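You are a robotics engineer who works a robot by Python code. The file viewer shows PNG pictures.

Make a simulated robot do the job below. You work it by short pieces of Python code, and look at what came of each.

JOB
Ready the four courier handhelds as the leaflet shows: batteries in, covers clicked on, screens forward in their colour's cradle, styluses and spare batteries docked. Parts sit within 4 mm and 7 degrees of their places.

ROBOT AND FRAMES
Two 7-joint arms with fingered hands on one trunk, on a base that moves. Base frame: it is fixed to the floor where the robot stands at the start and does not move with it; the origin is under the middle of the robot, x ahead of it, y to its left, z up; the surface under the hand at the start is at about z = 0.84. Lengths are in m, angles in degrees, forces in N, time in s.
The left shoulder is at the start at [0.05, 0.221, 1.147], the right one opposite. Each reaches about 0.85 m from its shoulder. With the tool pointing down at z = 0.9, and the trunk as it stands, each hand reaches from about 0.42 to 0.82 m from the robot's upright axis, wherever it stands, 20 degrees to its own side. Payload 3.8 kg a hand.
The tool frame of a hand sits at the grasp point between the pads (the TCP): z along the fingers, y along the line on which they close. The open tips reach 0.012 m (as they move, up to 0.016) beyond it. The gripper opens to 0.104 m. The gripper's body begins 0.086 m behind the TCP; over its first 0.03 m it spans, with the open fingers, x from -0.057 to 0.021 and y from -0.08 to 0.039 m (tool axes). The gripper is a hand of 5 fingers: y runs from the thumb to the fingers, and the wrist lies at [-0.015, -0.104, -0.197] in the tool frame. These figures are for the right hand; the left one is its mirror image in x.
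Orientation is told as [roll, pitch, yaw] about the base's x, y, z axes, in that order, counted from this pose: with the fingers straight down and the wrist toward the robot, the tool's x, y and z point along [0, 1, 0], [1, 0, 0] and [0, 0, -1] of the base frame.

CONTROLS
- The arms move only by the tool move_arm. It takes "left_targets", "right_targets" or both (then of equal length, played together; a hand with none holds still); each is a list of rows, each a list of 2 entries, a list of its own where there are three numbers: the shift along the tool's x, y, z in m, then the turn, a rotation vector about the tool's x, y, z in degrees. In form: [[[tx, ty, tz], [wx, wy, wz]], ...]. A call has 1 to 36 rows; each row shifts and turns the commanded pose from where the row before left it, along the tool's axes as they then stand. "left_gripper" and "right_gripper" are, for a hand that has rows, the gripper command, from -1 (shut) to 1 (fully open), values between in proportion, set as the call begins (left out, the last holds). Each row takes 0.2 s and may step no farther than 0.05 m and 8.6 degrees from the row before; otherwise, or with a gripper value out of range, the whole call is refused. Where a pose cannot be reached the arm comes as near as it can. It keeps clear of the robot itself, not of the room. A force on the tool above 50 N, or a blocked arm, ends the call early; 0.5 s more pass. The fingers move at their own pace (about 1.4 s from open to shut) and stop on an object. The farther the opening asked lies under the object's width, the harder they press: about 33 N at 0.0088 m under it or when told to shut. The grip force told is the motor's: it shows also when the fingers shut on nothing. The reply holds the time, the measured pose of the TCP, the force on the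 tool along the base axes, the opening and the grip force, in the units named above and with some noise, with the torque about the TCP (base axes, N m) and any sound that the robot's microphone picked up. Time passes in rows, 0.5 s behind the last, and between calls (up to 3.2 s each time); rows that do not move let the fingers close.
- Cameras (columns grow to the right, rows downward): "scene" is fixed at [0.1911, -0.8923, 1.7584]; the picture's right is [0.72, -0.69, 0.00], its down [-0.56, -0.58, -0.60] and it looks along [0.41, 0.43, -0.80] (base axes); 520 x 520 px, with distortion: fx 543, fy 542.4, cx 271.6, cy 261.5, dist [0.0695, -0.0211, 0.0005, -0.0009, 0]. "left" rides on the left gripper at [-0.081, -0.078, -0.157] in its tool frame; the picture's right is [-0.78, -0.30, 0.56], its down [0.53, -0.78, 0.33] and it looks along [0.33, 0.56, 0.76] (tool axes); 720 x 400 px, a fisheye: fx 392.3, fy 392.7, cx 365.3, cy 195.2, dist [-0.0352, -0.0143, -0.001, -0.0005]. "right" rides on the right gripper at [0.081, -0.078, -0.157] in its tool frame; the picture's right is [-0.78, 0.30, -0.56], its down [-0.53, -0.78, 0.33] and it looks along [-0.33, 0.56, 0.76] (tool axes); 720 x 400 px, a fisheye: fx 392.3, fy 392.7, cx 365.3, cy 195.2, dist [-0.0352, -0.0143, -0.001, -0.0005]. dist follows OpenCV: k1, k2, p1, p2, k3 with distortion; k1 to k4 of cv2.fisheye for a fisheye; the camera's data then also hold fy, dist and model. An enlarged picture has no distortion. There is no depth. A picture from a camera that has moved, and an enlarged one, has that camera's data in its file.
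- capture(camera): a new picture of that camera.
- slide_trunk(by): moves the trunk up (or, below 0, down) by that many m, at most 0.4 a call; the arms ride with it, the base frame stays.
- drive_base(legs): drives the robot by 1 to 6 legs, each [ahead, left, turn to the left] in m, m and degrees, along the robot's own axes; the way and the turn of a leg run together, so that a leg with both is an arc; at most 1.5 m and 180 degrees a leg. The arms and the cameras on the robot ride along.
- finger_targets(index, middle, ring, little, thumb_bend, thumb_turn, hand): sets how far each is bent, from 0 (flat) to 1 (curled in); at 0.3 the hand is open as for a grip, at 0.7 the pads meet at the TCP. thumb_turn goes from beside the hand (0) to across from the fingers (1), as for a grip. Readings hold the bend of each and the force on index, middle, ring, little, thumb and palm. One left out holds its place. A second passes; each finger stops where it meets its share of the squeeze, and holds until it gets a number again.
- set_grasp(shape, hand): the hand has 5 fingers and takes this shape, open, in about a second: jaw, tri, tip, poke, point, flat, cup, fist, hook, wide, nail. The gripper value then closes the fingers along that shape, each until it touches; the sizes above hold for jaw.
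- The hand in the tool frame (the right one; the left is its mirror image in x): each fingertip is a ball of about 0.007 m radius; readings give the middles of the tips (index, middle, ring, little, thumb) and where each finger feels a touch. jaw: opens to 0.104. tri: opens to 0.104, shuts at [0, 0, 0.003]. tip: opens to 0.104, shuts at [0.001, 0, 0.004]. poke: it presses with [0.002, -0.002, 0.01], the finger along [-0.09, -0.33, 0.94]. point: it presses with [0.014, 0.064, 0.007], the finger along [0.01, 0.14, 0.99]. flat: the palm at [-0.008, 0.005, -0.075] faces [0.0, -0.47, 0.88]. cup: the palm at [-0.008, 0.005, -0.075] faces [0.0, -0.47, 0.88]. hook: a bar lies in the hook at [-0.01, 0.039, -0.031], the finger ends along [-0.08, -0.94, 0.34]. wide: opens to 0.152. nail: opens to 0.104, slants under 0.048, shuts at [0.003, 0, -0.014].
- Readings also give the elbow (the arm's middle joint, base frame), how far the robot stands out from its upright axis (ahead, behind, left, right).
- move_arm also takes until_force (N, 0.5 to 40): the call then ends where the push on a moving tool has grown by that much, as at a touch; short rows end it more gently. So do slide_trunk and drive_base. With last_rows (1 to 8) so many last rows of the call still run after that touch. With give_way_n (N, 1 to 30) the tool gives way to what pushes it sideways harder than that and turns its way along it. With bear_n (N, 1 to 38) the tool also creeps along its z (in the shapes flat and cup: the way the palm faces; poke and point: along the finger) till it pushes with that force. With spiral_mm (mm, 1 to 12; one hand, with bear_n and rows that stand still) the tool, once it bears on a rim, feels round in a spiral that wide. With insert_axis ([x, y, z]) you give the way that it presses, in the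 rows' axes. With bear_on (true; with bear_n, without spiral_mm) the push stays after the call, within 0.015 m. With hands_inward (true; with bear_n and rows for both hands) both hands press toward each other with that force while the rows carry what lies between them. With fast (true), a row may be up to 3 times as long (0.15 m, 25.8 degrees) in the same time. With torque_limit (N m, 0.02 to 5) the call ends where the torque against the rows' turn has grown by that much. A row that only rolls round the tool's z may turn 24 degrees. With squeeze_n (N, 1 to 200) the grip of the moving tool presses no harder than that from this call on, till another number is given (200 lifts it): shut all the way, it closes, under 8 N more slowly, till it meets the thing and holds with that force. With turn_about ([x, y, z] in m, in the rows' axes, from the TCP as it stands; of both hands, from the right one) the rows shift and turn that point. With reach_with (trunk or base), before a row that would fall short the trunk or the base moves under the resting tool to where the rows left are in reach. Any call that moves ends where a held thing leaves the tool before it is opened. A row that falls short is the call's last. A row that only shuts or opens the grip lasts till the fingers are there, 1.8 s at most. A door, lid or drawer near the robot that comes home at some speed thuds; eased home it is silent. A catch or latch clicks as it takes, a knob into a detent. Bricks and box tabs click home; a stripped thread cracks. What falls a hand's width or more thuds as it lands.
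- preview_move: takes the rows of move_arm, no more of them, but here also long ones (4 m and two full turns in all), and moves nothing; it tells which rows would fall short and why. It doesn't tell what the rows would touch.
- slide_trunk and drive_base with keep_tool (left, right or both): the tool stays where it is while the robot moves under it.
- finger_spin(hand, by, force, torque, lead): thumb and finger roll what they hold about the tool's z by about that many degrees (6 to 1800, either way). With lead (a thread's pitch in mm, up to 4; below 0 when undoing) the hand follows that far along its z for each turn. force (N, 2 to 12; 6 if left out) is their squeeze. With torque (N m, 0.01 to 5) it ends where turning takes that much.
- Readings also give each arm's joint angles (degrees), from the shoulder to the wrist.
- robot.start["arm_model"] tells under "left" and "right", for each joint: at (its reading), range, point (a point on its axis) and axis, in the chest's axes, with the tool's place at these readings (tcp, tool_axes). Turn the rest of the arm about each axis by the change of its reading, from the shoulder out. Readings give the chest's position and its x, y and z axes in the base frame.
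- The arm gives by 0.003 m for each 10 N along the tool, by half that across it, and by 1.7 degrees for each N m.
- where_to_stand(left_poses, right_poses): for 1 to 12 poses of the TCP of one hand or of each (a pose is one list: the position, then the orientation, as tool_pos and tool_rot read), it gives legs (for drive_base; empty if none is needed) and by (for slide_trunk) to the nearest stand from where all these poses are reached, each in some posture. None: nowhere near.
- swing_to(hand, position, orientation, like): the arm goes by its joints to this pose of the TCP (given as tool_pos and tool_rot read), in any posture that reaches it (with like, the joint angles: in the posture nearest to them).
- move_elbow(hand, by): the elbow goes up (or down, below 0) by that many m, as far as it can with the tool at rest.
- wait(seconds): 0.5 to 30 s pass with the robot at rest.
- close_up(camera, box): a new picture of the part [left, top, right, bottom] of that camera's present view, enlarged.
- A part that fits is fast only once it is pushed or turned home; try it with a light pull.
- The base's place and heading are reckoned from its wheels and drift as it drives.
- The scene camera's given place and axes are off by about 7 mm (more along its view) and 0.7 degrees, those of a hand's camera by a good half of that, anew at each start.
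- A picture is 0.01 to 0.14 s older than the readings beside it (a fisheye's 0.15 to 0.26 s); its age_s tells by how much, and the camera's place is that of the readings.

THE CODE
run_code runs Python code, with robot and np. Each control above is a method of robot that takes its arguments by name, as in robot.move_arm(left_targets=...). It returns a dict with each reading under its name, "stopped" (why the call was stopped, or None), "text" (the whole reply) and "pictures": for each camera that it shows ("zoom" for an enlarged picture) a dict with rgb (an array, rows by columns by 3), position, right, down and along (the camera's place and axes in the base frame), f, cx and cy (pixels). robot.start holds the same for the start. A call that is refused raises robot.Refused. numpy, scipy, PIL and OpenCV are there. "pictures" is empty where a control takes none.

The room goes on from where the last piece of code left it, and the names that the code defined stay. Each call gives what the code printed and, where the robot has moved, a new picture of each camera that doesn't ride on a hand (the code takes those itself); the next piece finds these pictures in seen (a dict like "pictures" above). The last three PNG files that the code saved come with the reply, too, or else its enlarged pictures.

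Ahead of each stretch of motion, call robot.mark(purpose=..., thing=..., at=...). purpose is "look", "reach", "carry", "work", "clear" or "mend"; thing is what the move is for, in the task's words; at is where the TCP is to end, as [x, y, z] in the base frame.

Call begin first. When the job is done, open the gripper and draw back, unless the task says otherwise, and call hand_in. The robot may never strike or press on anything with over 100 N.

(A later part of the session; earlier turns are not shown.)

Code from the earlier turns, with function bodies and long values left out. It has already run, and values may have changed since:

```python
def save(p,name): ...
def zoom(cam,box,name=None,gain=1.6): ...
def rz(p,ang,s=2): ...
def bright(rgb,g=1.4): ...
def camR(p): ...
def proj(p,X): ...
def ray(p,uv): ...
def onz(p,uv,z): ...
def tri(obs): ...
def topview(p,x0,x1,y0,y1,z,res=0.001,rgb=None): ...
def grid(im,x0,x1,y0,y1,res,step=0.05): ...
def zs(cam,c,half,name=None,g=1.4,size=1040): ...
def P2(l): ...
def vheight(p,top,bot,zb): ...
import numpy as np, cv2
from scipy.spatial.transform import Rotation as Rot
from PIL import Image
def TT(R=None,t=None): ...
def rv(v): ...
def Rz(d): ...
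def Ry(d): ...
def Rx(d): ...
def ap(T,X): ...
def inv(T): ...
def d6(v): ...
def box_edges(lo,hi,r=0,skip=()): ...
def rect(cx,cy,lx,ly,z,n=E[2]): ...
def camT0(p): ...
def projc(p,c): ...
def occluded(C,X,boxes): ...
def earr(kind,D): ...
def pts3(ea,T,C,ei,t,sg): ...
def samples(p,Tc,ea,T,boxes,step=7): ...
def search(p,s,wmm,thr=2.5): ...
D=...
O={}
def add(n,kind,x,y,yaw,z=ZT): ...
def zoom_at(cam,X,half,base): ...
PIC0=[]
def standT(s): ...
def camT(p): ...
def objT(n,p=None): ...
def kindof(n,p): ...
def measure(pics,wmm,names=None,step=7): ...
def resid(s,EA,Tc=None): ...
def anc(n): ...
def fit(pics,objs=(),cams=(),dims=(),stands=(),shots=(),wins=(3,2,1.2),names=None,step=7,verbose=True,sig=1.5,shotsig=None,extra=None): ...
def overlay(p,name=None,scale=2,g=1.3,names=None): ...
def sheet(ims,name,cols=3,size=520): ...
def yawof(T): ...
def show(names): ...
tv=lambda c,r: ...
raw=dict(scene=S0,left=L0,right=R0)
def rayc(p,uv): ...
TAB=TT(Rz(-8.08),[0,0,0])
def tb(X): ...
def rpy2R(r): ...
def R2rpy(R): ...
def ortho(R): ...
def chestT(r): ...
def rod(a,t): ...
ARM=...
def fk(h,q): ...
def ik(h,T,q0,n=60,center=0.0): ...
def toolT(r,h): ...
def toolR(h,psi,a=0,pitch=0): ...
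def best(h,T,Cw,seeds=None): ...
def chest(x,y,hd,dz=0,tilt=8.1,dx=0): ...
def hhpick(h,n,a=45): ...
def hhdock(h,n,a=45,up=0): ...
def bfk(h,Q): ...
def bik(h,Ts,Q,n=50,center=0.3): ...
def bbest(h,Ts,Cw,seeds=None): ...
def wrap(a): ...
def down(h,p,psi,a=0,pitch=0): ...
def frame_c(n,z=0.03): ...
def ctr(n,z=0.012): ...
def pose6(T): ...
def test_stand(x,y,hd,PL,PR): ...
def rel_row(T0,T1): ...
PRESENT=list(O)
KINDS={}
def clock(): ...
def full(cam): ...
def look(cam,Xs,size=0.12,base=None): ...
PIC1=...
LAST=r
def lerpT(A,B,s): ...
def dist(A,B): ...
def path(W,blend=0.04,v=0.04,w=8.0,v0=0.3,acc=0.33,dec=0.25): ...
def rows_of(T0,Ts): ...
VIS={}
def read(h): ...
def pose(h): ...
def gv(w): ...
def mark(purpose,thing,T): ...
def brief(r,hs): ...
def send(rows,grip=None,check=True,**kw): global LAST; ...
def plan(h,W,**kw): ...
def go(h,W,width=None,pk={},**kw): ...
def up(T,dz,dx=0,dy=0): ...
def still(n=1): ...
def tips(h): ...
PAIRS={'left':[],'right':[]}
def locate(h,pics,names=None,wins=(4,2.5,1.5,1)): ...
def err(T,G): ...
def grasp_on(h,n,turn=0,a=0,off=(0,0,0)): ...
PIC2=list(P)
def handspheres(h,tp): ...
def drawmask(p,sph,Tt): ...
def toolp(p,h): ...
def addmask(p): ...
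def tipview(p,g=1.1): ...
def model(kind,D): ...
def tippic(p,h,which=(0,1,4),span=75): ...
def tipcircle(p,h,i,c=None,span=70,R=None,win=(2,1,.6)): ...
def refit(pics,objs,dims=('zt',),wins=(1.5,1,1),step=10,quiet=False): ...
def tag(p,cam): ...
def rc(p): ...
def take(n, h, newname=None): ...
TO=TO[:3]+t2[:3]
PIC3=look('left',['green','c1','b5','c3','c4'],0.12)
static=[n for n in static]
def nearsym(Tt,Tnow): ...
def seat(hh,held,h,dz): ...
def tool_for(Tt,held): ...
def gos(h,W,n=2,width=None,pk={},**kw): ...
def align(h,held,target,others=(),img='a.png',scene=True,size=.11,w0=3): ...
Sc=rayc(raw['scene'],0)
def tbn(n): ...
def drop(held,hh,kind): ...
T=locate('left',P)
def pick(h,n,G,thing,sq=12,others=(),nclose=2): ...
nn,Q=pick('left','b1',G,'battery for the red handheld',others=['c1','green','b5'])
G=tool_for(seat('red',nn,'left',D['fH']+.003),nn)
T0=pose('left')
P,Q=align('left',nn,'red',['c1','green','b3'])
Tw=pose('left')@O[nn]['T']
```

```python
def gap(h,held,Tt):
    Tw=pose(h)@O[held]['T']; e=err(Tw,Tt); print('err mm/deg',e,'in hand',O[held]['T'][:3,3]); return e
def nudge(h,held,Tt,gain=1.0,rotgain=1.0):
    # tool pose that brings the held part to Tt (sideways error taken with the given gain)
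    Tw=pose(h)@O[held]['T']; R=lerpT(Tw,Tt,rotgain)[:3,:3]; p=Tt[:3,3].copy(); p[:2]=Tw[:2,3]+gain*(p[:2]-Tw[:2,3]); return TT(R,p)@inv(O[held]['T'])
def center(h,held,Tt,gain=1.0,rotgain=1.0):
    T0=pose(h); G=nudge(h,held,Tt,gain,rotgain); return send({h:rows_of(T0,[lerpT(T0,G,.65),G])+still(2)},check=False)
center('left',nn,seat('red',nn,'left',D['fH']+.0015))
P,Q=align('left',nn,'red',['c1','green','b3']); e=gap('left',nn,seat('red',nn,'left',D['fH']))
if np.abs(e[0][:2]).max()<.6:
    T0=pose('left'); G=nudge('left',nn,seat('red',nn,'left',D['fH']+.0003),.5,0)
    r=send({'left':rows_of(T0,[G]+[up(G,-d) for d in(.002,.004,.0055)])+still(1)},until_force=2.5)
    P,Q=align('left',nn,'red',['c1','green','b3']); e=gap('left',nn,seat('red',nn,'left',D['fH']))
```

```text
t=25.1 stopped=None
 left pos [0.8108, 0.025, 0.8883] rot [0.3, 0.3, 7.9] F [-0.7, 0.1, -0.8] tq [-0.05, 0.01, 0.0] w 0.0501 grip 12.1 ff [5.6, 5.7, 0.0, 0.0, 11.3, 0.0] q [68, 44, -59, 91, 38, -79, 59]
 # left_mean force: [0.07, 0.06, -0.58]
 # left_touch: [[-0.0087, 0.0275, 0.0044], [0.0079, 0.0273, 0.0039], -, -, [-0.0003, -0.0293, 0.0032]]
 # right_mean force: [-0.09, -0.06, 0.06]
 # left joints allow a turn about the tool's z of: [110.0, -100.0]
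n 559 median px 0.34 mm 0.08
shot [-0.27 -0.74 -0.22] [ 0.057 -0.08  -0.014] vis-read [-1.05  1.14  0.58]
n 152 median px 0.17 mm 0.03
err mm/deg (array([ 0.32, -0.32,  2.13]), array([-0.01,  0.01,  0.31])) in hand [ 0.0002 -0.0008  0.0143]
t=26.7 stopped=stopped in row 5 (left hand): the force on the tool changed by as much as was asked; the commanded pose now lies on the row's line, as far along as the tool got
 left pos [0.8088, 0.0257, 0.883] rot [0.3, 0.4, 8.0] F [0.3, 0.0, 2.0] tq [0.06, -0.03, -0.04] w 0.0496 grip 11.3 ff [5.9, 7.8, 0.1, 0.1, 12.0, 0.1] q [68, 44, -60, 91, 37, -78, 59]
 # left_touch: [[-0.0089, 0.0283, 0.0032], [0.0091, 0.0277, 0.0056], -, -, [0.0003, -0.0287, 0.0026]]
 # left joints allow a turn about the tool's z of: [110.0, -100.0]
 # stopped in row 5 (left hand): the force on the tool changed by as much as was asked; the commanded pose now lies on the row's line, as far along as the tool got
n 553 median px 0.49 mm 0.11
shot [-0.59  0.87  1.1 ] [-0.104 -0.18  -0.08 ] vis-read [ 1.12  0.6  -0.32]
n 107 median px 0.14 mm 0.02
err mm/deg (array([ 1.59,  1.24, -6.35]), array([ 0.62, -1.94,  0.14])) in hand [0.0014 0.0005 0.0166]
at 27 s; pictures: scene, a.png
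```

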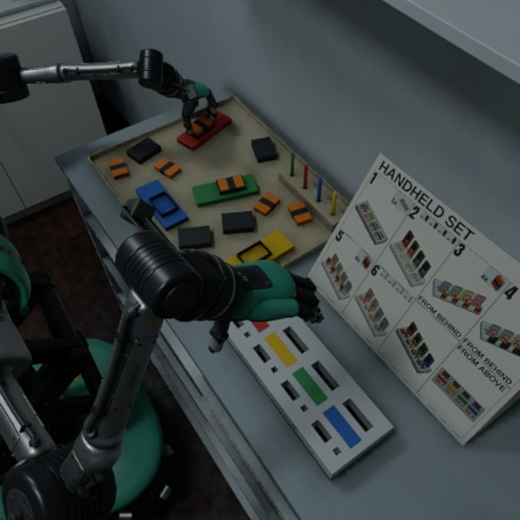

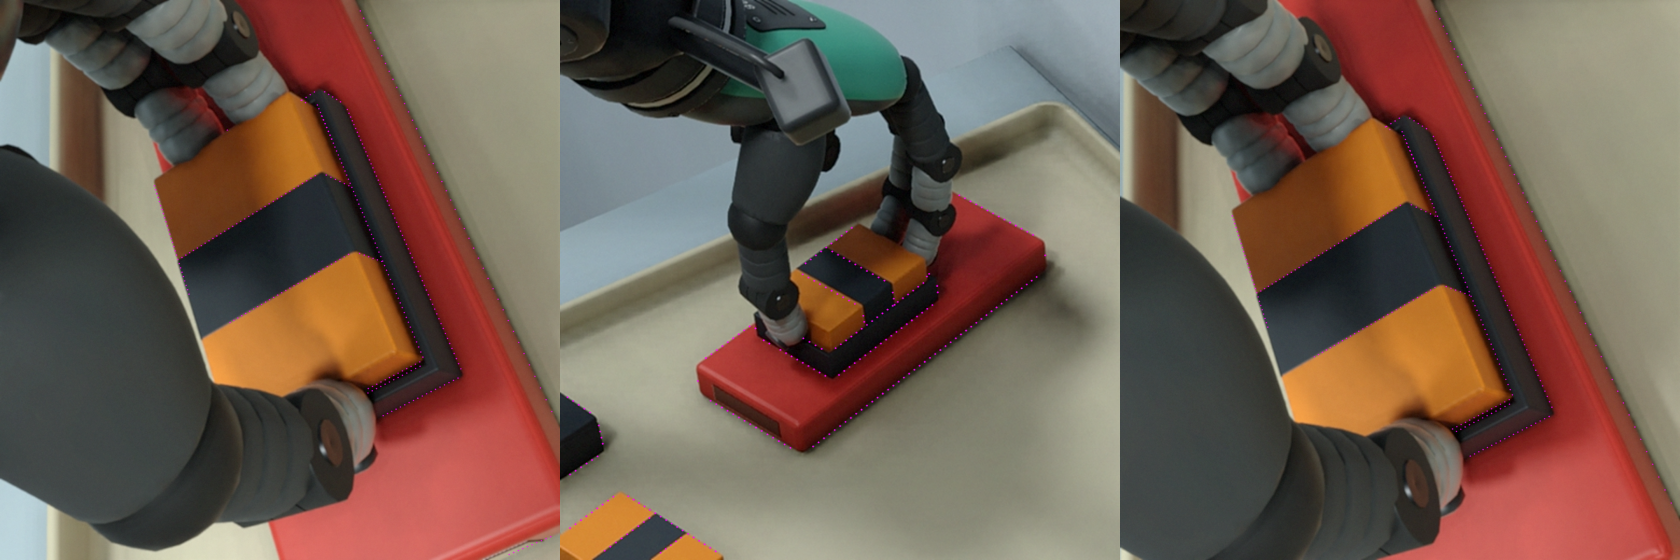

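```python
T0=pose('left'); mark('clear','battery in the red handheld',up(T0,.001))
r=send({'left':rows_of(T0,[T0,up(T0,.001)])},{'left':0.064},check=False)
drop(nn,'red','hhb'); O['br']=dict(kind='bat',parent='red',mode='free',T=TT(None,[D['fx'],0,D['hH']])); PRESENT.append('br')
src9=r'''
def tips_at(h,w):
    s=1 if h=='right' else -1; y=w/2+.0075
    return np.array([[s*.0088,y,.0037],[-s*.0085,y,.004],[-s*.025,-.0075,-.056],[-s*.036,-.008,-.061],[0,-y-.001,.003]])
def bodyspheres(h,w):
    s=1 if h=='right' else -1; sp=handspheres(h,tips_at(h,w))
    sp+=[(np.array([-s*.015,-.104,-.197]),.05),(np.array([-s*.015,-.065,-.15]),.04),(np.array([-s*.015,-.137,-.241]),.055),(np.array([s*.081,-.078,-.157]),.028)]
    return np.array([x for x,_ in sp]),np.array([r for _,r in sp])
def sdbox(X,lo,hi):
    d=np.maximum(np.array(lo)-X,X-np.array(hi)); return np.linalg.norm(np.maximum(d,0),axis=1)+np.minimum(d.max(1),0)
def obstacles(skip=()):
    ob=[]
    for n in PRESENT:
        if n in skip or any(O[a].get('parent') in('left','right') for a in anc(n)): continue
        for lo,hi in model(KINDS.get(n,O[n]['kind']),D)[1]: ob.append((n,inv(objT(n)),lo,hi))
    Ti=inv(TAB); z=D['zt']
    ob+=[('wall',Ti,[.958,-2,0],[2,2,3]),('shelf',Ti,[.66,-2,1.36],[1,2,1.55]),('top',Ti,[.46,-.87,0],[.96,.275,z]),
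         ('rim',Ti,[.933,-.33,0],[.945,.213,z+.014]),('rim',Ti,[.528,-.33,0],[.54,.213,z+.014]),('rim',Ti,[.528,-.332,0],[.945,-.32,z+.014]),('rim',Ti,[.528,.202,0],[.945,.214,z+.014]),
         ('leaflet',inv(TAB@TT(Ry(31.2),[.747,-.58,z-.004])),[0,-.212,0],[.01,.212,.3])]
    if not any(O[n]['kind']=='sty' for n in O):
        for i in range(4): ob.append(('sty',inv(objT('rack')),[-.005,(1.5-i)*.05-.005,0],[.005,(1.5-i)*.05+.005,.071]))
    return ob
def clearance(h,Ts,w,skip=(),top=4,other=None):
    X,R=bodyspheres(h,w); out={}; ob=obstacles(skip)
    for T in (Ts if isinstance(Ts,list) else [Ts]):
        Xw=ap(T,X)
        for n,Ti,lo,hi in ob: out[n]=min(out.get(n,9),(sdbox(ap(Ti,Xw),lo,hi)-R).min())
        if other is not None:
            X2,R2=bodyspheres(other[0],other[2]); d=np.linalg.norm(Xw[:,None]-ap(other[1],X2)[None],axis=2)-R[:,None]-R2[None]; out['hand']=min(out.get('hand',9),d.min())
    return {k:round(float(v)*1000,1) for k,v in sorted(out.items(),key=lambda x:x[1])[:top]}
'''
open('/workdir/coll.py','w').write(src9); exec(src9)
for off in (0,-.004,-.006): print('b5',off,clearance('right',grasp_on('right','b5',0,off=(.001,off,.015)),.064,['b5']))
print('yellow',clearance('right',down('right',ap(objT('yellow'),[D['fx'],0,.038]),yawof(objT('yellow'))-180),.064,['yellow']))
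for a in (0,8,15,25):
  for off in (0,.005): print('b6',a,off,clearance('right',grasp_on('right','b6',0,a,off=(0,off,.015)),.064,['b6','b5']))
```

```text
t=28.4 stopped=None
 left pos [0.8092, 0.0257, 0.8834] rot [0.2, 0.5, 7.9] F [0.2, -0.3, 0.7] tq [-0.02, -0.04, 0.0] w 0.0649 grip 0.2 ff [0.1, 0.0, 0.0, 0.0, 0.0, 0.0] q [68, 44, -60, 90, 38, -78, 59]
 # left joints allow a turn about the tool's z of: [110.0, -90.0]
b5 0 {'c3': -1.8, 'top': 3.0, 'rack': 14.5, 'sty': 25.3}
b5 -0.004 {'c3': 1.1, 'top': 3.0, 'rack': 13.3, 'sty': 26.1}
b5 -0.006 {'c3': 2.4, 'top': 3.0, 'rack': 12.8, 'sty': 24.8}
yellow {'top': 26.0, 'rim': 37.2, 'b8': 39.0, 'b7': 41.6}
b6 0 0 {'sty': -13.1, 'rack': -1.0, 'top': 3.0, 'leaflet': 5.9}
b6 0 0.005 {'sty': -10.8, 'top': 3.0, 'rack': 3.7, 'leaflet': 9.8}
b6 8 0 {'sty': -10.2, 'rack': 0.6, 'top': 2.1, 'leaflet': 27.9}
b6 8 0.005 {'sty': -5.2, 'top': 2.1, 'rack': 5.5, 'leaflet': 32.0}
b6 15 0 {'sty': -4.6, 'rack': 1.0, 'top': 1.1, 'yellow': 42.0}
b6 15 0.005 {'sty': 0.4, 'top': 1.1, 'rack': 5.8, 'yellow': 38.1}
b6 25 0 {'top': -0.1, 'rack': 0.8, 'sty': 4.2, 'yellow': 35.5}
b6 25 0.005 {'top': -0.1, 'rack': 5.7, 'sty': 9.2, 'yellow': 32.1}
at 28 s; pictures: scene
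```

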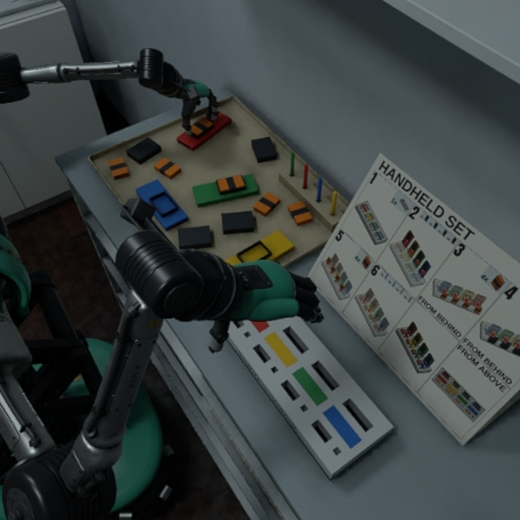

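```python
robot.mark(purpose='reach',thing='battery for the yellow handheld',at=LAST['right_tool_pos'])
r=robot.set_grasp(shape='tip',hand='right'); LAST=r; brief(r,['right']); print(tips('right'))
f=full('right'); Tt=toolp(f,'right')
q3=look('right',[ap(Tt,tips('right')[0]),ap(Tt,tips('right')[4])],0.06,f)+look('scene',[Tt[:3,3]],.15)
Image.fromarray(tipview(f)).save('a.png'); sheet([tipview(p,1.4) for p in q3],'b.png')
```

```text
t=29.3 stopped=None
 right pos [0.4169, -0.6335, 1.1815] rot [0.0, 0.0, -11.0] F [0.3, -0.2, -0.2] tq [-0.02, 0.03, -0.05] w 0.1036 grip 0.0 ff [0.0, 0.1, 0.0, 0.0, 0.0, 0.0] q [21, 76, 43, 107, 83, -111, 8]
[[ 0.0002  0.058   0.0021]
 [-0.009  -0.0034 -0.046 ]
 [-0.0249 -0.0065 -0.0531]
 [-0.0369 -0.0084 -0.0568]
 [ 0.001  -0.0589  0.0022]]
at 29 s; pictures: scene, a.png, b.png
```

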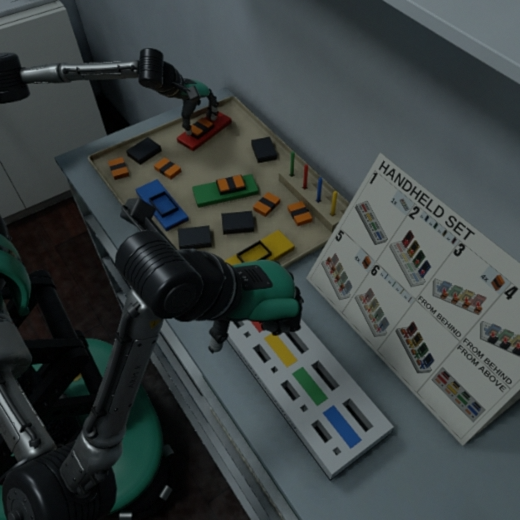

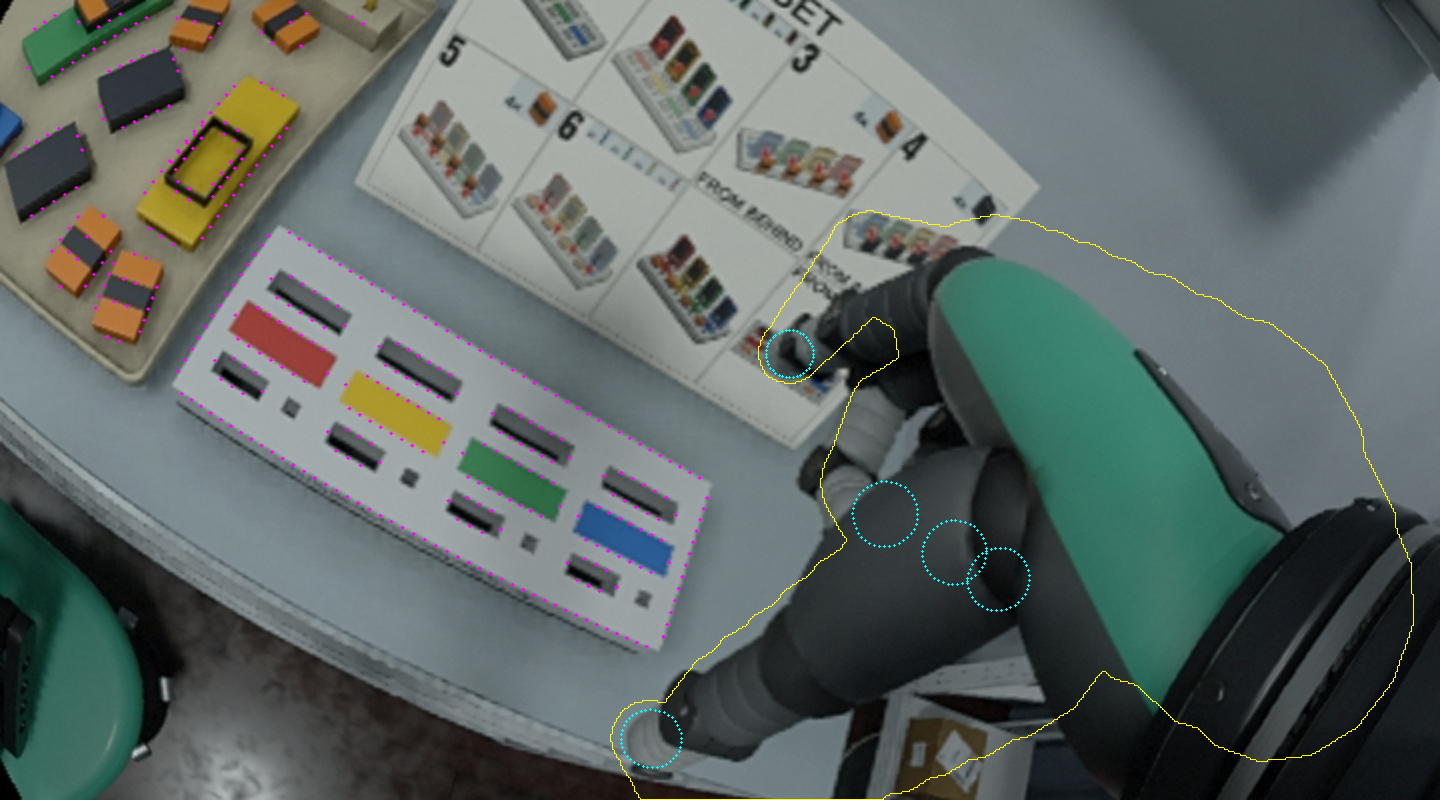

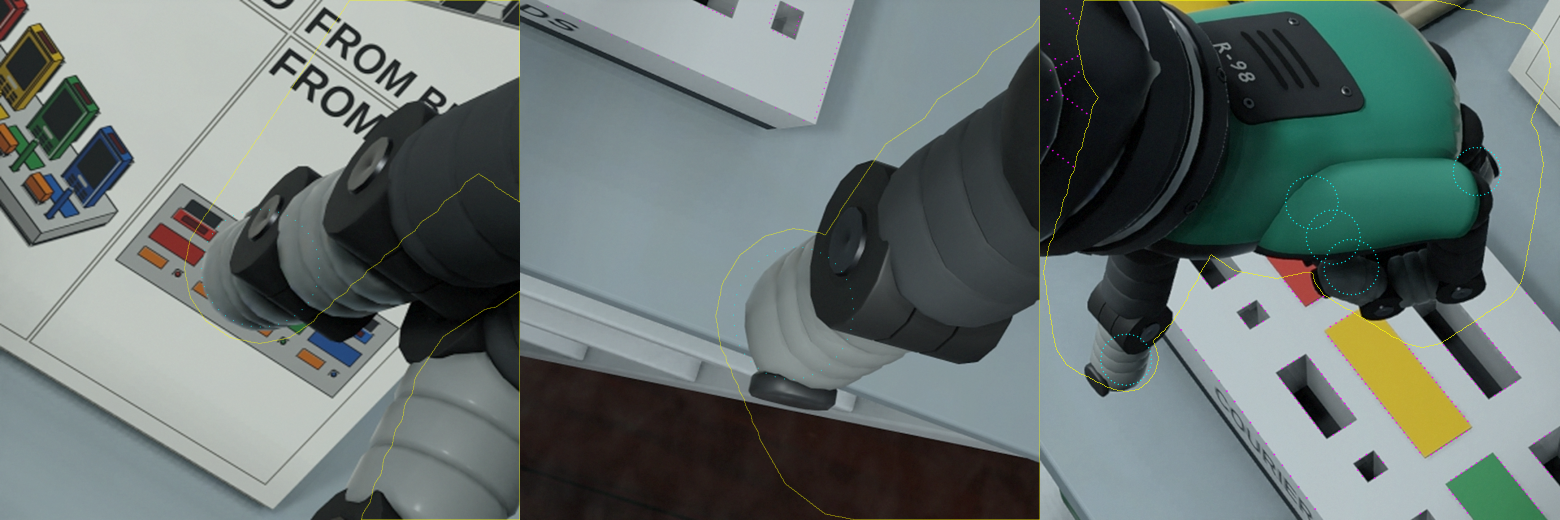

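```python
def tips_at(h,w):
    s=1 if h=='right' else -1; y=w/2+.0075
    if LAST[h+'_shape']=='tip' if SHAPE.get(h) is None else SHAPE[h]=='tip':
        return np.array([[0,y,.003],[-s*.009,-.004,-.048],[-s*.025,-.0075,-.056],[-s*.036,-.008,-.061],[0,-y-.001,.003]])
    return np.array([[s*.0088,y,.0037],[-s*.0085,y,.004],[-s*.025,-.0075,-.056],[-s*.036,-.008,-.061],[0,-y-.001,.003]])
SHAPE={}
GL=grasp_on('left','c2',0,off=(0,0,.016)); GR=grasp_on('right','b5',0,off=(.002,-.005,.0145))
print(clearance('left',GL,.078,['c2']),clearance('right',GR,.061,['b5']))
TL=pose('left'); TR=pose('right')
pl=path([TL,up(TL,.04),up(GL,.075),up(GL,.04)],blend=[.02,.025]); pr=path([TR,up(GR,.12,-.06,-.04),up(GR,.028)],blend=[.07])
print(len(pl),len(pr),clearance('left',pl[2:],.078),clearance('right',pr,.075,other=('left',pl[-1],.078)))
mark('reach','battery for the yellow handheld',GR)
r=send({'left':rows_of(TL,pl),'right':rows_of(TR,pr)+still(2)},{'right':.061})
f=full('right'); PIC5=look('right',['b5','green','c3','c1','c4','blue','b3'],.12,f); locate('right',PIC5,wins=(6,4,2.5,1.5,1))
Tt=pose('right'); q3=look('right',[ap(Tt,tips('right')[0]),ap(Tt,tips('right')[4])],0.06,f)+look('scene',[Tt[:3,3]],.15)
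print(tips('right')); sheet([tipview(p,1.4) for p in q3]+[overlay(p) for p in PIC5[:3]],'b.png')
```

```text
{'b4': 2.0, 'top': 4.0, 'rim': 15.8, 'red': 26.5} {'c3': 3.1, 'top': 3.5, 'rack': 17.0, 'sty': 25.8}
9 18 {'c2': 28.6, 'b4': 32.5, 'rim': 37.3, 'br': 38.2} {'c3': 15.8, 'sty': 18.9, 'rack': 20.2, 'b5': 22.1}
t=34.0 stopped=None
 left pos [0.6654, 0.0676, 0.8986] rot [-0.1, -0.1, 4.4] F [-0.6, 0.5, 0.4] tq [0.01, -0.01, -0.02] w 0.0649 grip 0.0 ff [0.0, 0.0, 0.0, 0.0, 0.0, 0.0] q [56, 70, -54, 128, 42, -81, 70]
 right pos [0.7656, -0.2738, 0.8869] rot [0.0, 0.2, 9.7] F [-0.6, 0.1, -1.1] tq [0.02, 0.01, 0.0] w 0.0633 grip 0.0 ff [0.0, 0.0, 0.0, 0.1, 0.1, 0.0] q [64, 21, -50, 80, 40, -72, 21]
 # left_mean force: [-0.09, 0.29, -0.03]
 # right_mean force: [0.16, -0.07, -0.3]
 # left joints allow a turn about the tool's z of: [230.0, -100.0]
 # right joints allow a turn about the tool's z of: [100.0, -70.0]
n 1332 median px 0.31 mm 0.07
shot [-0.87 -0.61 -2.98] [ 0.122 -0.031 -0.115] vis-read [-1.97  2.32  0.76]
[[ 0.0003  0.0377  0.0043]
 [-0.0085 -0.0037 -0.0477]
 [-0.0244 -0.007  -0.055 ]
 [-0.0368 -0.0089 -0.0621]
 [ 0.0004 -0.0386  0.0032]]
at 34 s; pictures: scene, b.png
```

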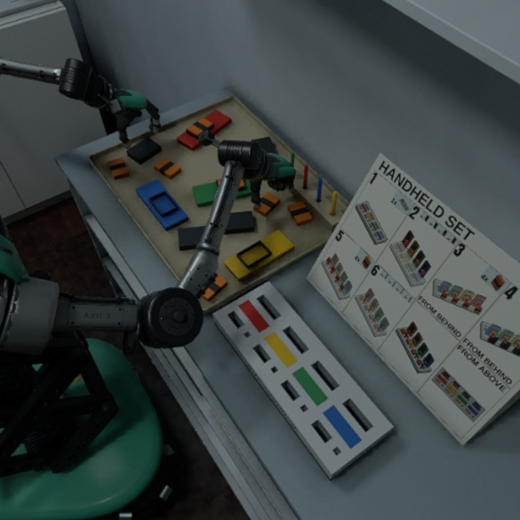

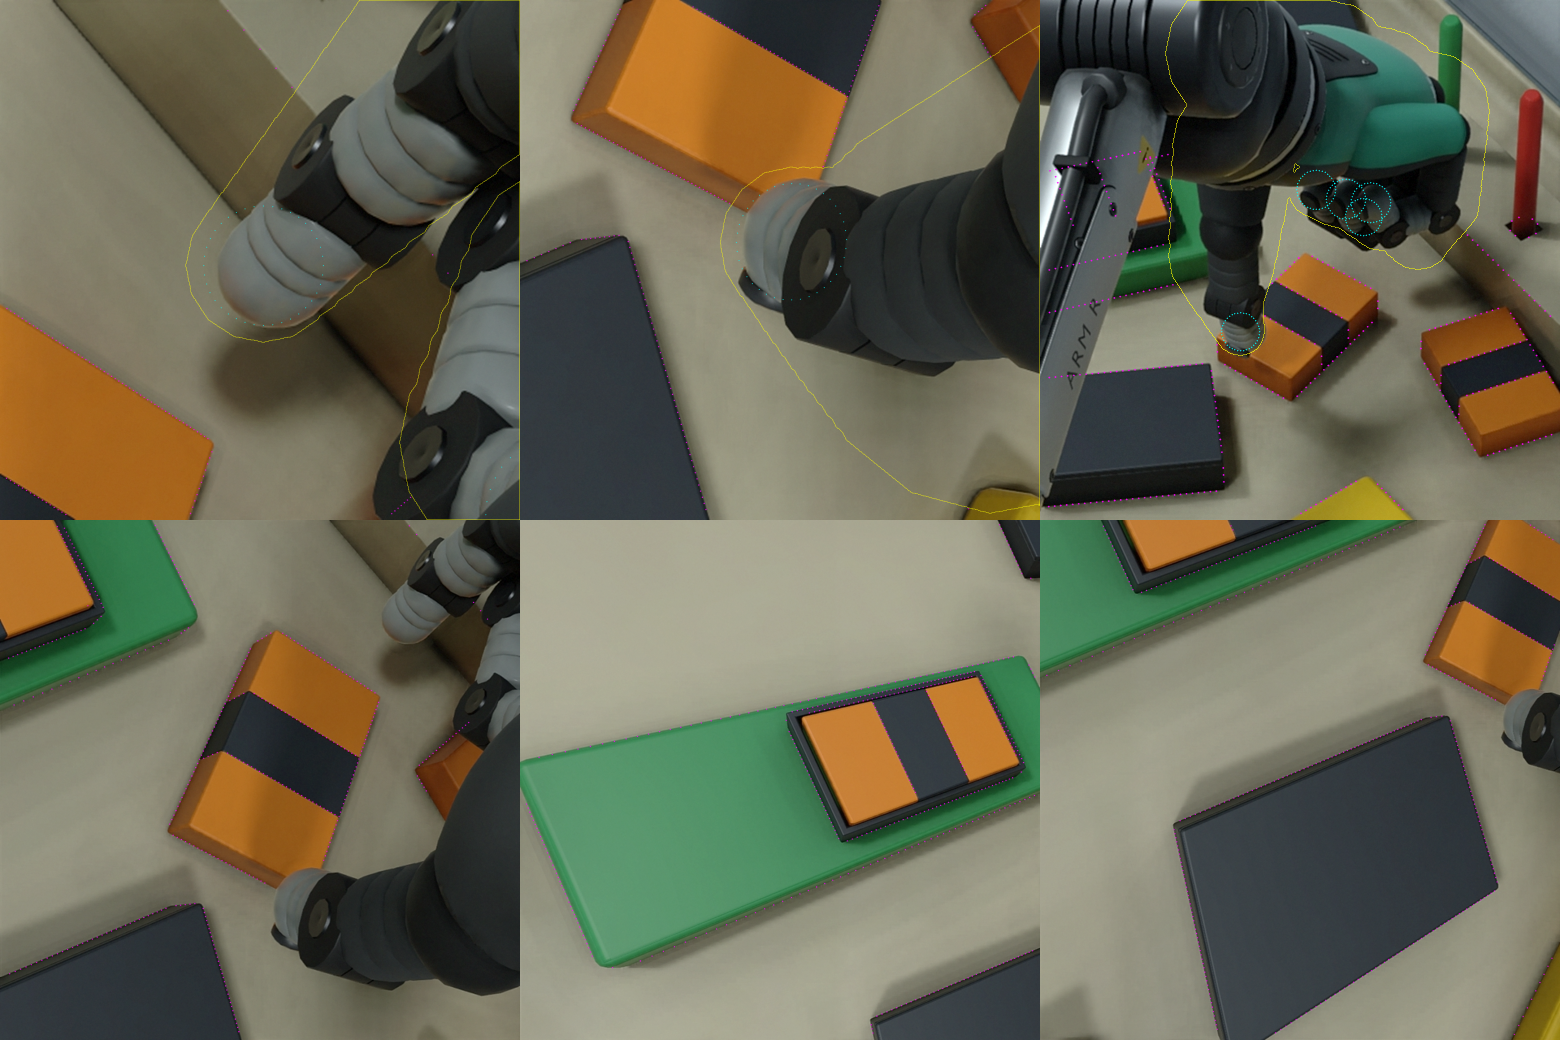

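```python
CAL=PIC0+PIC1+PIC2+PIC3
def freeze(n):
    k=n+'#%d'%len(O); O[k]=dict(O[n]); O[k]['T']=O[n]['T'].copy()
    for p in CAL:
        if n in p['objs']:
            p['objs']=[k if x==n else x for x in p['objs']]
            if n in p.get('kinds',{}): p['kinds'][k]=p['kinds'][n]
    static.append(k)
freeze('green'); freeze('red')
TOr=[tipcircle(q3[0],'right',0,np.array([277,268])*720/520),tipcircle(q3[1],'right',4,np.array([290,240])*720/520,span=40,win=(1,.6))]
TO+=TOr
PIC6=look('left',['c2','b3','b4','red','blue'],.12); locate('left',PIC6,names=['c2','b3','b4','blue'])
PS=look('scene',['red','green'],.13)
fit(PIC6+PS,objs=['red','br'],names=['red','br'],wins=(2,1,.7)); print('battery in red',O['br']['T'][:3,3]-[D['fx'],0,D['hH']],Rot.from_matrix(O['br']['T'][:3,:3]).as_rotvec(degrees=True))
for p in PS: p['skip']=[n for n in p['objs'] if n not in('red','br')]
CAL+=PIC5+PIC6+PS
res=refit(CAL,static+['bg','br'],wins=(1.2,1,1))
VIS['right']=(clock(),toolp(PIC5[0],'right')); VIS['left']=(clock(),toolp(PIC6[0],'left'))
for h in ARM: print(h,err(pose(h),read(h)),PAIRS[h][-1][:3,3])
sheet([tipview(p,1.4) for p in q3[:2]]+[overlay(PS[0])],'b.png')
```

```text
right 0 shift mm [1.45 0.56] res mm 0.05
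right 4 shift mm [ 1.57 -0.28] res mm 0.08
n 530 median px 0.36 mm 0.08
shot [-0.28 -0.23 -0.33] [-0.029 -0.156  0.159] vis-read [0.68 0.81 1.69]
n 647 median px 0.34 mm 0.07
battery in red [0.0004 0.0003 0.0005] [-0.1937 -0.2134 -0.4547]
n 22300 median px 0.20 mm 0.07
scene [ 1.126  -0.8574 -3.6918] [ 0.3136 -0.3332 -0.1351] sd [1.0463 0.6874 0.6294]
left [-4.0242  1.3315 -2.7879] [ 0.1187  0.291  -0.1047] sd [0.25   0.2579 0.5477]
right [-3.8551 -0.1872 -7.8497] [-0.4271 -0.0348 -0.1015] sd [0.3487 0.3314 0.6032]
stand [-0.0002 -0.0005 -0.0016] zt 0.8441711423492838
left0 [-0.84  0.07  0.06] [-0.017  0.013 -0.061]
left2.5 [ 0.58  0.46 -0.04] [0.038 0.032 0.065]
left34.0 [-0.66 -0.38  0.08] [ 0.031 -0.018  0.036]
left6.1 [ 0.39 -0.3  -1.04] [ 0.035 -0.089  0.077]
left9.9 [ 0.51 -0.3   0.31] [-0.045 -0.033 -0.043]
right0 [0.52 0.54 0.05] [-0.06   0.015  0.029]
right2.5 [-0.44  0.11  1.2 ] [-0.035  0.02   0.016]
right34.0 [ 0.13 -0.35 -1.26] [ 0.073 -0.025 -0.046]
tip res mm [[-0.0, -0.6], [0.2, 0.3], [0.2, 0.1], [-0.1, -0.7], [0.1, 0.2], [-0.2, 0.6], [-0.2, -0.4], [-0.0, 0.2]]
left (array([1.16, 0.68, 1.39]), array([-0.23, -0.01,  0.18])) [-0.0809 -0.077  -0.1583]
right (array([-0.84,  0.94, -0.13]), array([-0.03,  0.15, -0.04])) [ 0.0821 -0.0778 -0.1559]
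at 34 s; pictures: b.png
```

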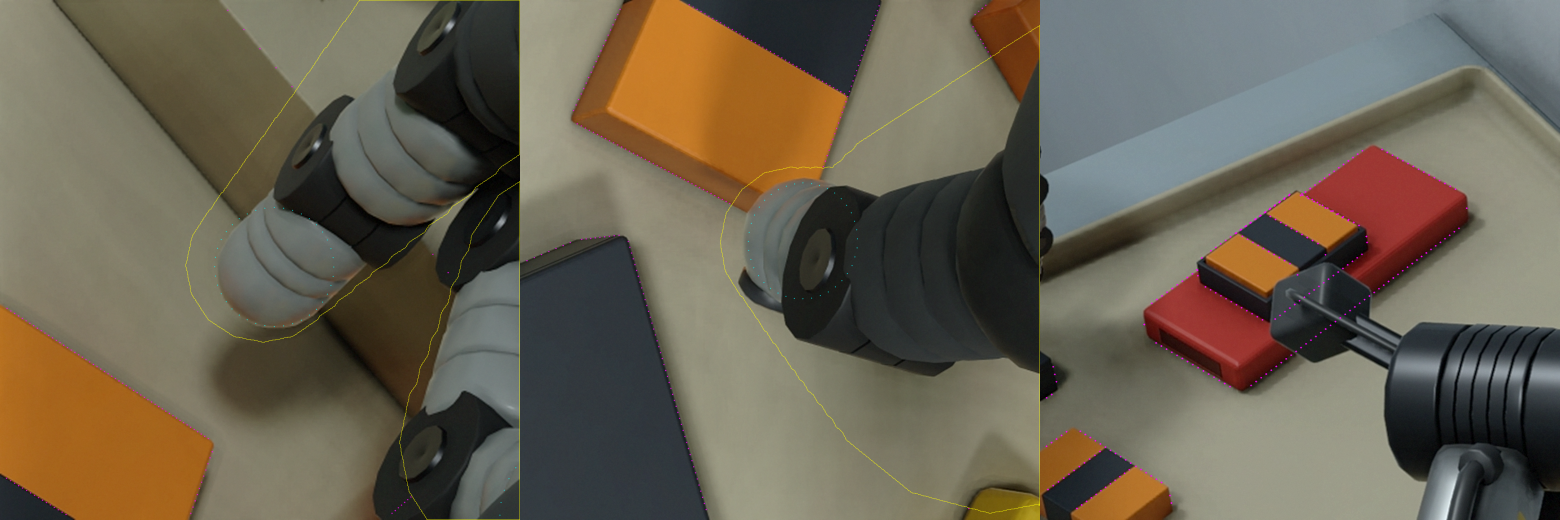

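```python
GR=grasp_on('right','b5',0,off=(.0015,-.0045,.0148))
nn,Q=pick('right','b5',GR,'battery for the yellow handheld',others=['green','c3','c1'])
assert 0.045<LAST['right_width']<0.058
G=tool_for(seat('yellow',nn,'right',D['fH']+.003),nn); T0=pose('right')
mark('carry','battery into the yellow handheld',up(G,-.007))
r=gos('right',[up(T0,.055),up(G,.02),G],pk=dict(blend=[.025,.014],v=.03),n=3)
P,Q=align('right',nn,'yellow',['c3','c4','b7']); e=gap('right',nn,seat('yellow',nn,'right',D['fH']))
```

```text
t=35.3 stopped=None
 right pos [0.7664, -0.2707, 0.8605] rot [-0.1, -0.4, 9.6] F [0.3, -0.3, 0.1] tq [0.0, -0.01, -0.01] w 0.0633 grip 0.1 ff [0.0, 0.1, 0.0, 0.1, 0.0, 0.0] q [62, 21, -51, 79, 38, -69, 22]
 # right joints allow a turn about the tool's z of: [100.0, -70.0]
t=36.8 stopped=None
 right pos [0.7664, -0.2706, 0.8605] rot [-0.1, -0.4, 9.6] F [-0.7, -0.5, 0.4] tq [-0.01, 0.0, 0.0] w 0.0490 grip 12.0 ff [11.6, 0.0, 0.0, 0.0, 11.7, 0.0] q [62, 21, -51, 79, 38, -69, 22]
 # left_mean force: [-0.13, -0.06, 0.09]
 # right_mean force: [0.04, -0.1, 0.18]
 # right_touch: [[0.0001, 0.0274, 0.0038], -, -, -, [0.0004, -0.0293, 0.0031]]
 # right joints allow a turn about the tool's z of: [100.0, -70.0]
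n 523 median px 0.17 mm 0.04
shot [0.89 0.   0.04] [ 0.112  0.201 -0.033] vis-read [-0.12 -1.03 -1.22]
n 182 median px 0.42 mm 0.06
in hand [ 0.0045 -0.002   0.0147] moved (array([0.32, 0.11, 0.39]), array([-0.38, -0.02,  0.21]))
t=39.9 stopped=None
 right pos [0.6388, -0.3685, 0.8915] rot [0.4, -0.1, -6.4] F [0.0, 0.9, -0.4] tq [-0.07, -0.03, 0.01] w 0.0489 grip 12.0 ff [11.6, 0.0, 0.0, 0.0, 11.6, 0.0] q [47, 47, -41, 115, 38, -81, 42]
 # left_mean force: [-0.11, -0.11, 0.08]
 # right_mean force: [-0.04, 0.02, -0.39]
 # right_touch: [[-0.0002, 0.0274, 0.0045], -, -, -, [0.0003, -0.0289, 0.0031]]
 # right joints allow a turn about the tool's z of: [130.0, -200.0]
n 1125 median px 0.25 mm 0.05
shot [ 1.77  1.51 -0.26] [ 0.064 -0.021  0.097] vis-read [ 0.   -0.   -1.72]
n 179 median px 0.36 mm 0.05
err mm/deg (array([-1.13, -0.68,  3.48]), array([-0.59,  0.44, -0.48])) in hand [ 0.0039 -0.0022  0.0146]
at 40 s; pictures: scene, a.png
```

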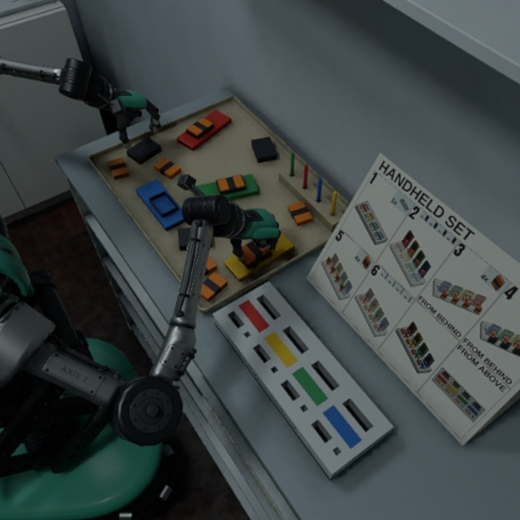

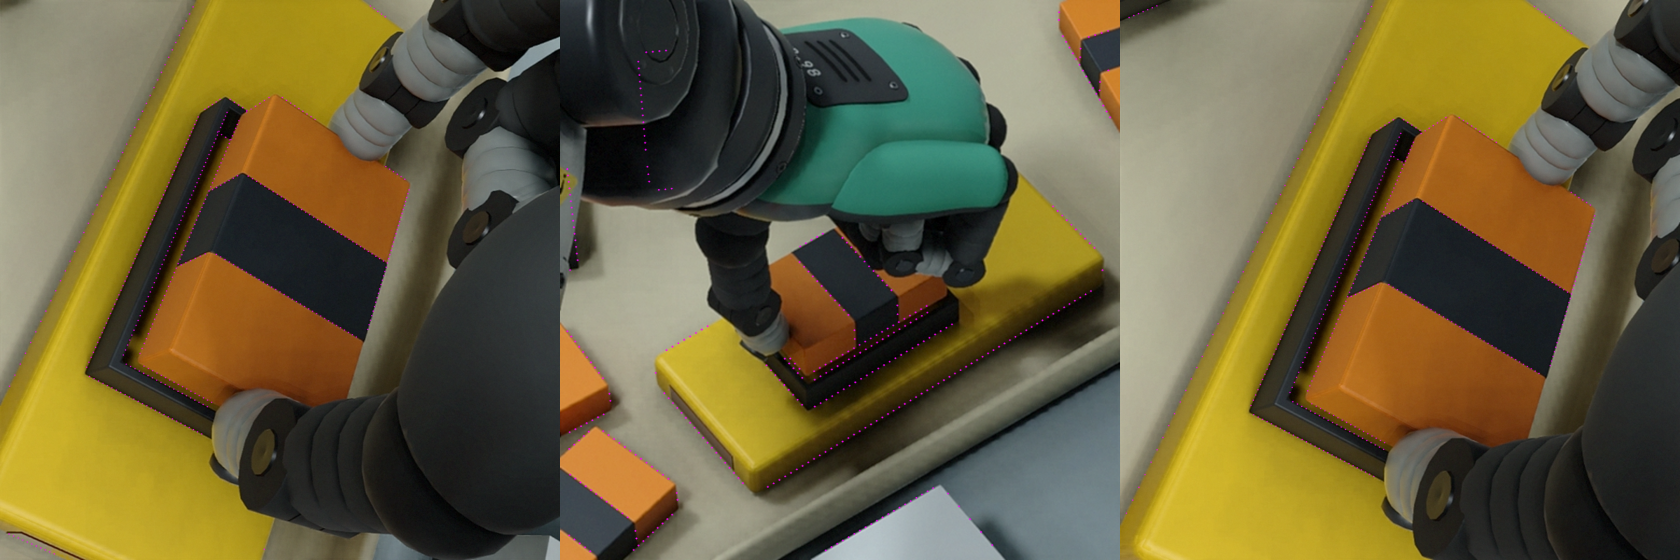

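```python
def align(h,held,target,others=(),img='a.png',scene=True,size=.11,w0=2,usescene=True):
    f=full(h); P=look(h,[held,target]+list(others),size,f)
    for p in P: p['skip']=[held]
    locate(h,P)
    for p in P: p['skip']=[]
    Q=look(h,[held],.1,f)+(look('scene',[held],.12) if scene else [])
    fit(Q if usescene else Q[:1],objs=[held],names=[held],wins=(w0,1.2,.8,.6))
    if img: sheet([overlay(p,g=1.5) for p in (Q+P[1:2])],img,3,560)
    return P,Q
def put_battery(h,nn,hh,others):
    rim=lambda dz: seat(hh,nn,h,D['fH']+dz)
    center(h,nn,rim(.0015)); P,Q=align(h,nn,hh,others); e=gap(h,nn,rim(0))
    if np.abs(e[0][:2]).max()>.65: print('not centred'); return False
    T0=pose(h); G=nudge(h,nn,rim(.0003),.5,0)
    r=send({h:rows_of(T0,[G]+[up(G,-d) for d in(.002,.004,.0055)])+still(1)},until_force=2.5)
    P,Q=align(h,nn,hh,others,w0=1); e=gap(h,nn,rim(0)); return e[0][2]<-1.8
P,Q=align('right',nn,'yellow',['c3','c4','b7']); e=gap('right',nn,seat('yellow',nn,'right',D['fH']))
print(put_battery('right',nn,'yellow',['c3','c4','b7']))
```

```text
n 1569 median px 0.37 mm 0.09
shot [ 1.68  1.53 -0.26] [ 0.065 -0.     0.12 ] vis-read [-0.03  0.01 -1.74]
n 227 median px 0.34 mm 0.05
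err mm/deg (array([-0.99, -0.82,  3.17]), array([-0.71,  0.31, -0.48])) in hand [ 0.0038 -0.0021  0.0149]
t=40.8 stopped=None
 right pos [0.6403, -0.3678, 0.8882] rot [0.9, -0.5, -5.9] F [-0.4, 1.7, -0.9] tq [0.01, 0.03, 0.0] w 0.0489 grip 11.6 ff [11.5, 0.1, 0.1, 0.1, 11.5, 0.1] q [46, 47, -40, 115, 38, -80, 42]
 # left_mean force: [0.0, 0.22, 0.29]
 # right_mean force: [0.43, 0.62, -1.06]
 # right_touch: [[-0.0002, 0.0272, 0.0042], -, -, -, [-0.0004, -0.029, 0.003]]
 # right joints allow a turn about the tool's z of: [130.0, -200.0]
n 1130 median px 0.31 mm 0.07
shot [1.3  1.55 0.41] [ 0.126 -0.022  0.02 ] vis-read [-0.69 -0.19 -1.25]
n 225 median px 0.33 mm 0.05
err mm/deg (array([-0.3 , -0.57,  0.6 ]), array([-0.25,  0.14,  0.86])) in hand [ 0.0034 -0.0023  0.0147]
t=42.0 stopped=None
 right pos [0.6402, -0.3683, 0.8827] rot [0.9, -0.5, -5.9] F [-0.8, 0.6, 0.5] tq [0.02, 0.03, 0.02] w 0.0489 grip 11.9 ff [11.5, 0.0, 0.1, 0.1, 11.7, 0.0] q [46, 47, -41, 114, 37, -79, 42]
 # right_touch: [[0.0003, 0.0268, 0.0039], -, -, -, [0.0001, -0.0291, 0.0034]]
 # right joints allow a turn about the tool's z of: [130.0, -200.0]
n 1140 median px 0.42 mm 0.09
shot [1.74 0.11 0.27] [ 0.123 -0.049  0.028] vis-read [ 0.09  0.55 -0.54]
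n 174 median px 0.38 mm 0.06
err mm/deg (array([ 0.35, -0.45, -4.24]), array([ 0.78, -0.02,  1.56])) in hand [ 0.0032 -0.0023  0.0147]
True
at 42 s; pictures: scene, a.png
```

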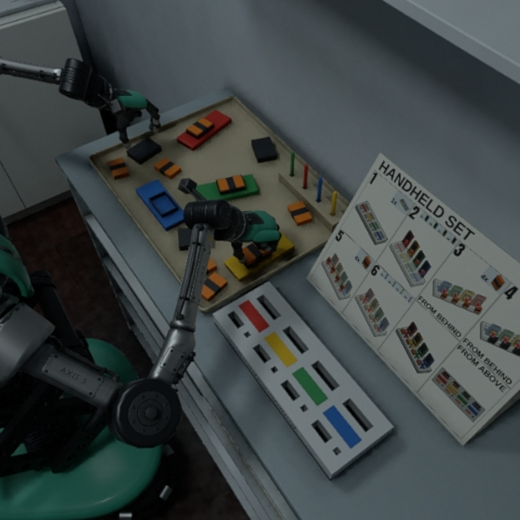

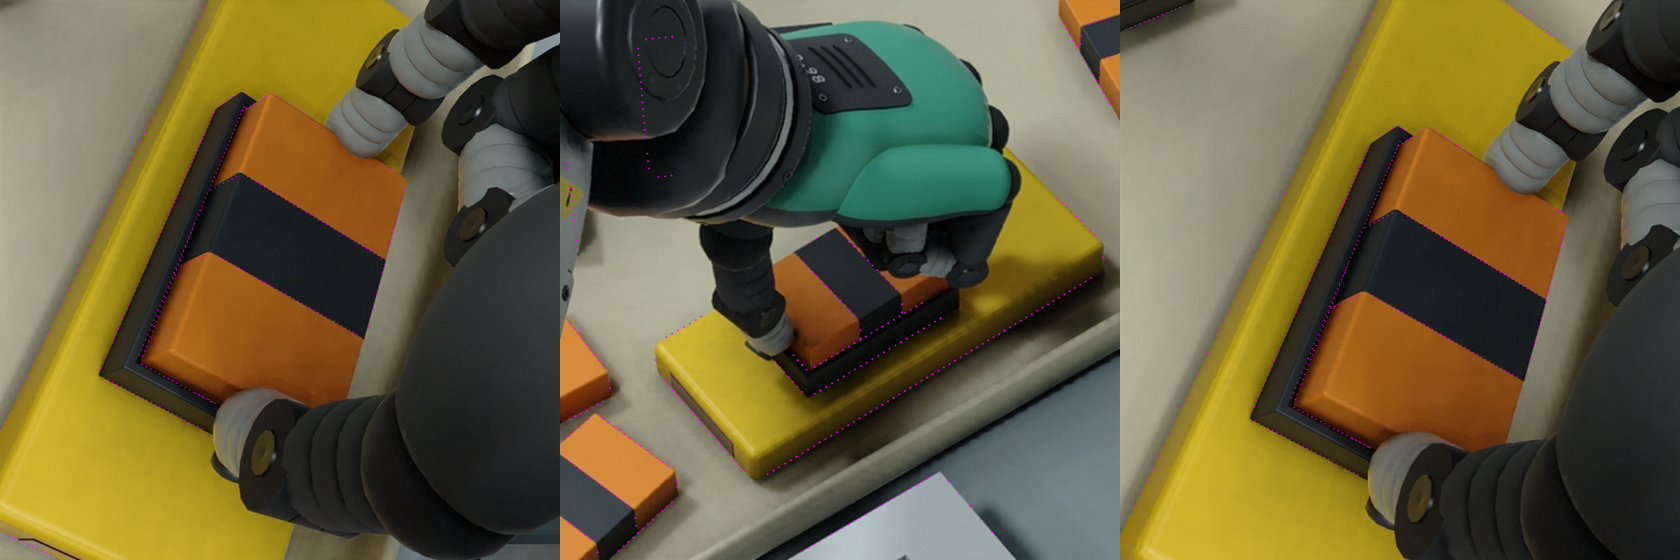

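```python
T0=pose('right'); mark('clear','battery in the yellow handheld',up(T0,.001))
r=send({'right':rows_of(T0,[T0,up(T0,.001)])},{'right':0.064},check=False)
drop(nn,'yellow','hhb'); O['by']=dict(kind='bat',parent='yellow',mode='free',T=TT(None,[D['fx'],0,D['hH']])); PRESENT.append('by')
def pinch_on(h,n,turn=0,a=0,off=(0,0,0)): return grasp_on(h,n,turn,a,off)@TT(None,[0,0,-.0037])
def back(T,d): return T@TT(None,[0,0,-d])
GR=pinch_on('right','b6',0,28,off=(0,.003,.011)); T0=pose('right')
pr=path([T0,up(T0,.045),back(GR,.07),back(GR,.028)],blend=[.025,.03])
print(len(pr),clearance('right',GR,.064,['b6']),clearance('right',pr[2:],.064))
mark('reach','battery for the blue handheld',GR)
r=send({'right':rows_of(T0,pr)+still(2)})
P=look('right',['b6','green','c1','c3','rack'],.12); T=locate('right',P); print(err(T,back(GR,.028)))
Q=look('scene',['yellow'],.13); freeze('yellow'); fit(Q,objs=['yellow','by'],names=['yellow','by'],wins=(2,1,.7)); print(O['by']['T'][:3,3]-[D['fx'],0,D['hH']],Rot.from_matrix(O['by']['T'][:3,:3]).as_rotvec(degrees=True))
sheet([tipview(p,g=1.5) for p in P[:1]+look('scene',['b6'],.2)+Q],'a.png',3,560)
```

```text
t=43.7 stopped=None
 right pos [0.6402, -0.3683, 0.8831] rot [0.9, -0.6, -5.9] F [-0.3, -0.1, 0.0] tq [0.03, -0.02, -0.02] w 0.0645 grip 0.1 ff [0.0, 0.0, 0.0, 0.1, 0.0, 0.0] q [46, 47, -41, 114, 37, -79, 42]
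 # right joints allow a turn about the tool's z of: [130.0, -200.0]
15 {'top': 3.6, 'sty': 11.7, 'rack': 13.2, 'yellow': 29.6} {'b6': 17.1, 'sty': 24.3, 'rack': 27.6, 'top': 28.3}
t=47.6 stopped=None
 right pos [0.7815, -0.3328, 0.884] rot [-28.1, -0.1, 69.1] F [0.7, 0.2, -0.8] tq [0.0, 0.03, 0.0] w 0.0645 grip 0.0 ff [0.0, 0.0, 0.0, 0.0, 0.0, 0.1] q [65, 31, -50, 76, 71, -58, -61]
 # left_mean force: [0.32, 0.13, -0.16]
 # right_mean force: [-0.49, -0.08, 0.36]
 # right joints allow a turn about the tool's z of: [210.0, -70.0]
n 1059 median px 0.33 mm 0.07
shot [ 0.69 -0.01  1.6 ] [-0.141 -0.158 -0.08 ] vis-read [ 1.27  0.68 -0.78]
(array([1.55, 0.83, 0.06]), array([ 0.02,  0.13, -0.19]))
n 232 median px 0.49 mm 0.17
[-0.0001  0.      0.0001] [ 0.6371 -0.214   0.4221]
at 48 s; pictures: scene, a.png
```

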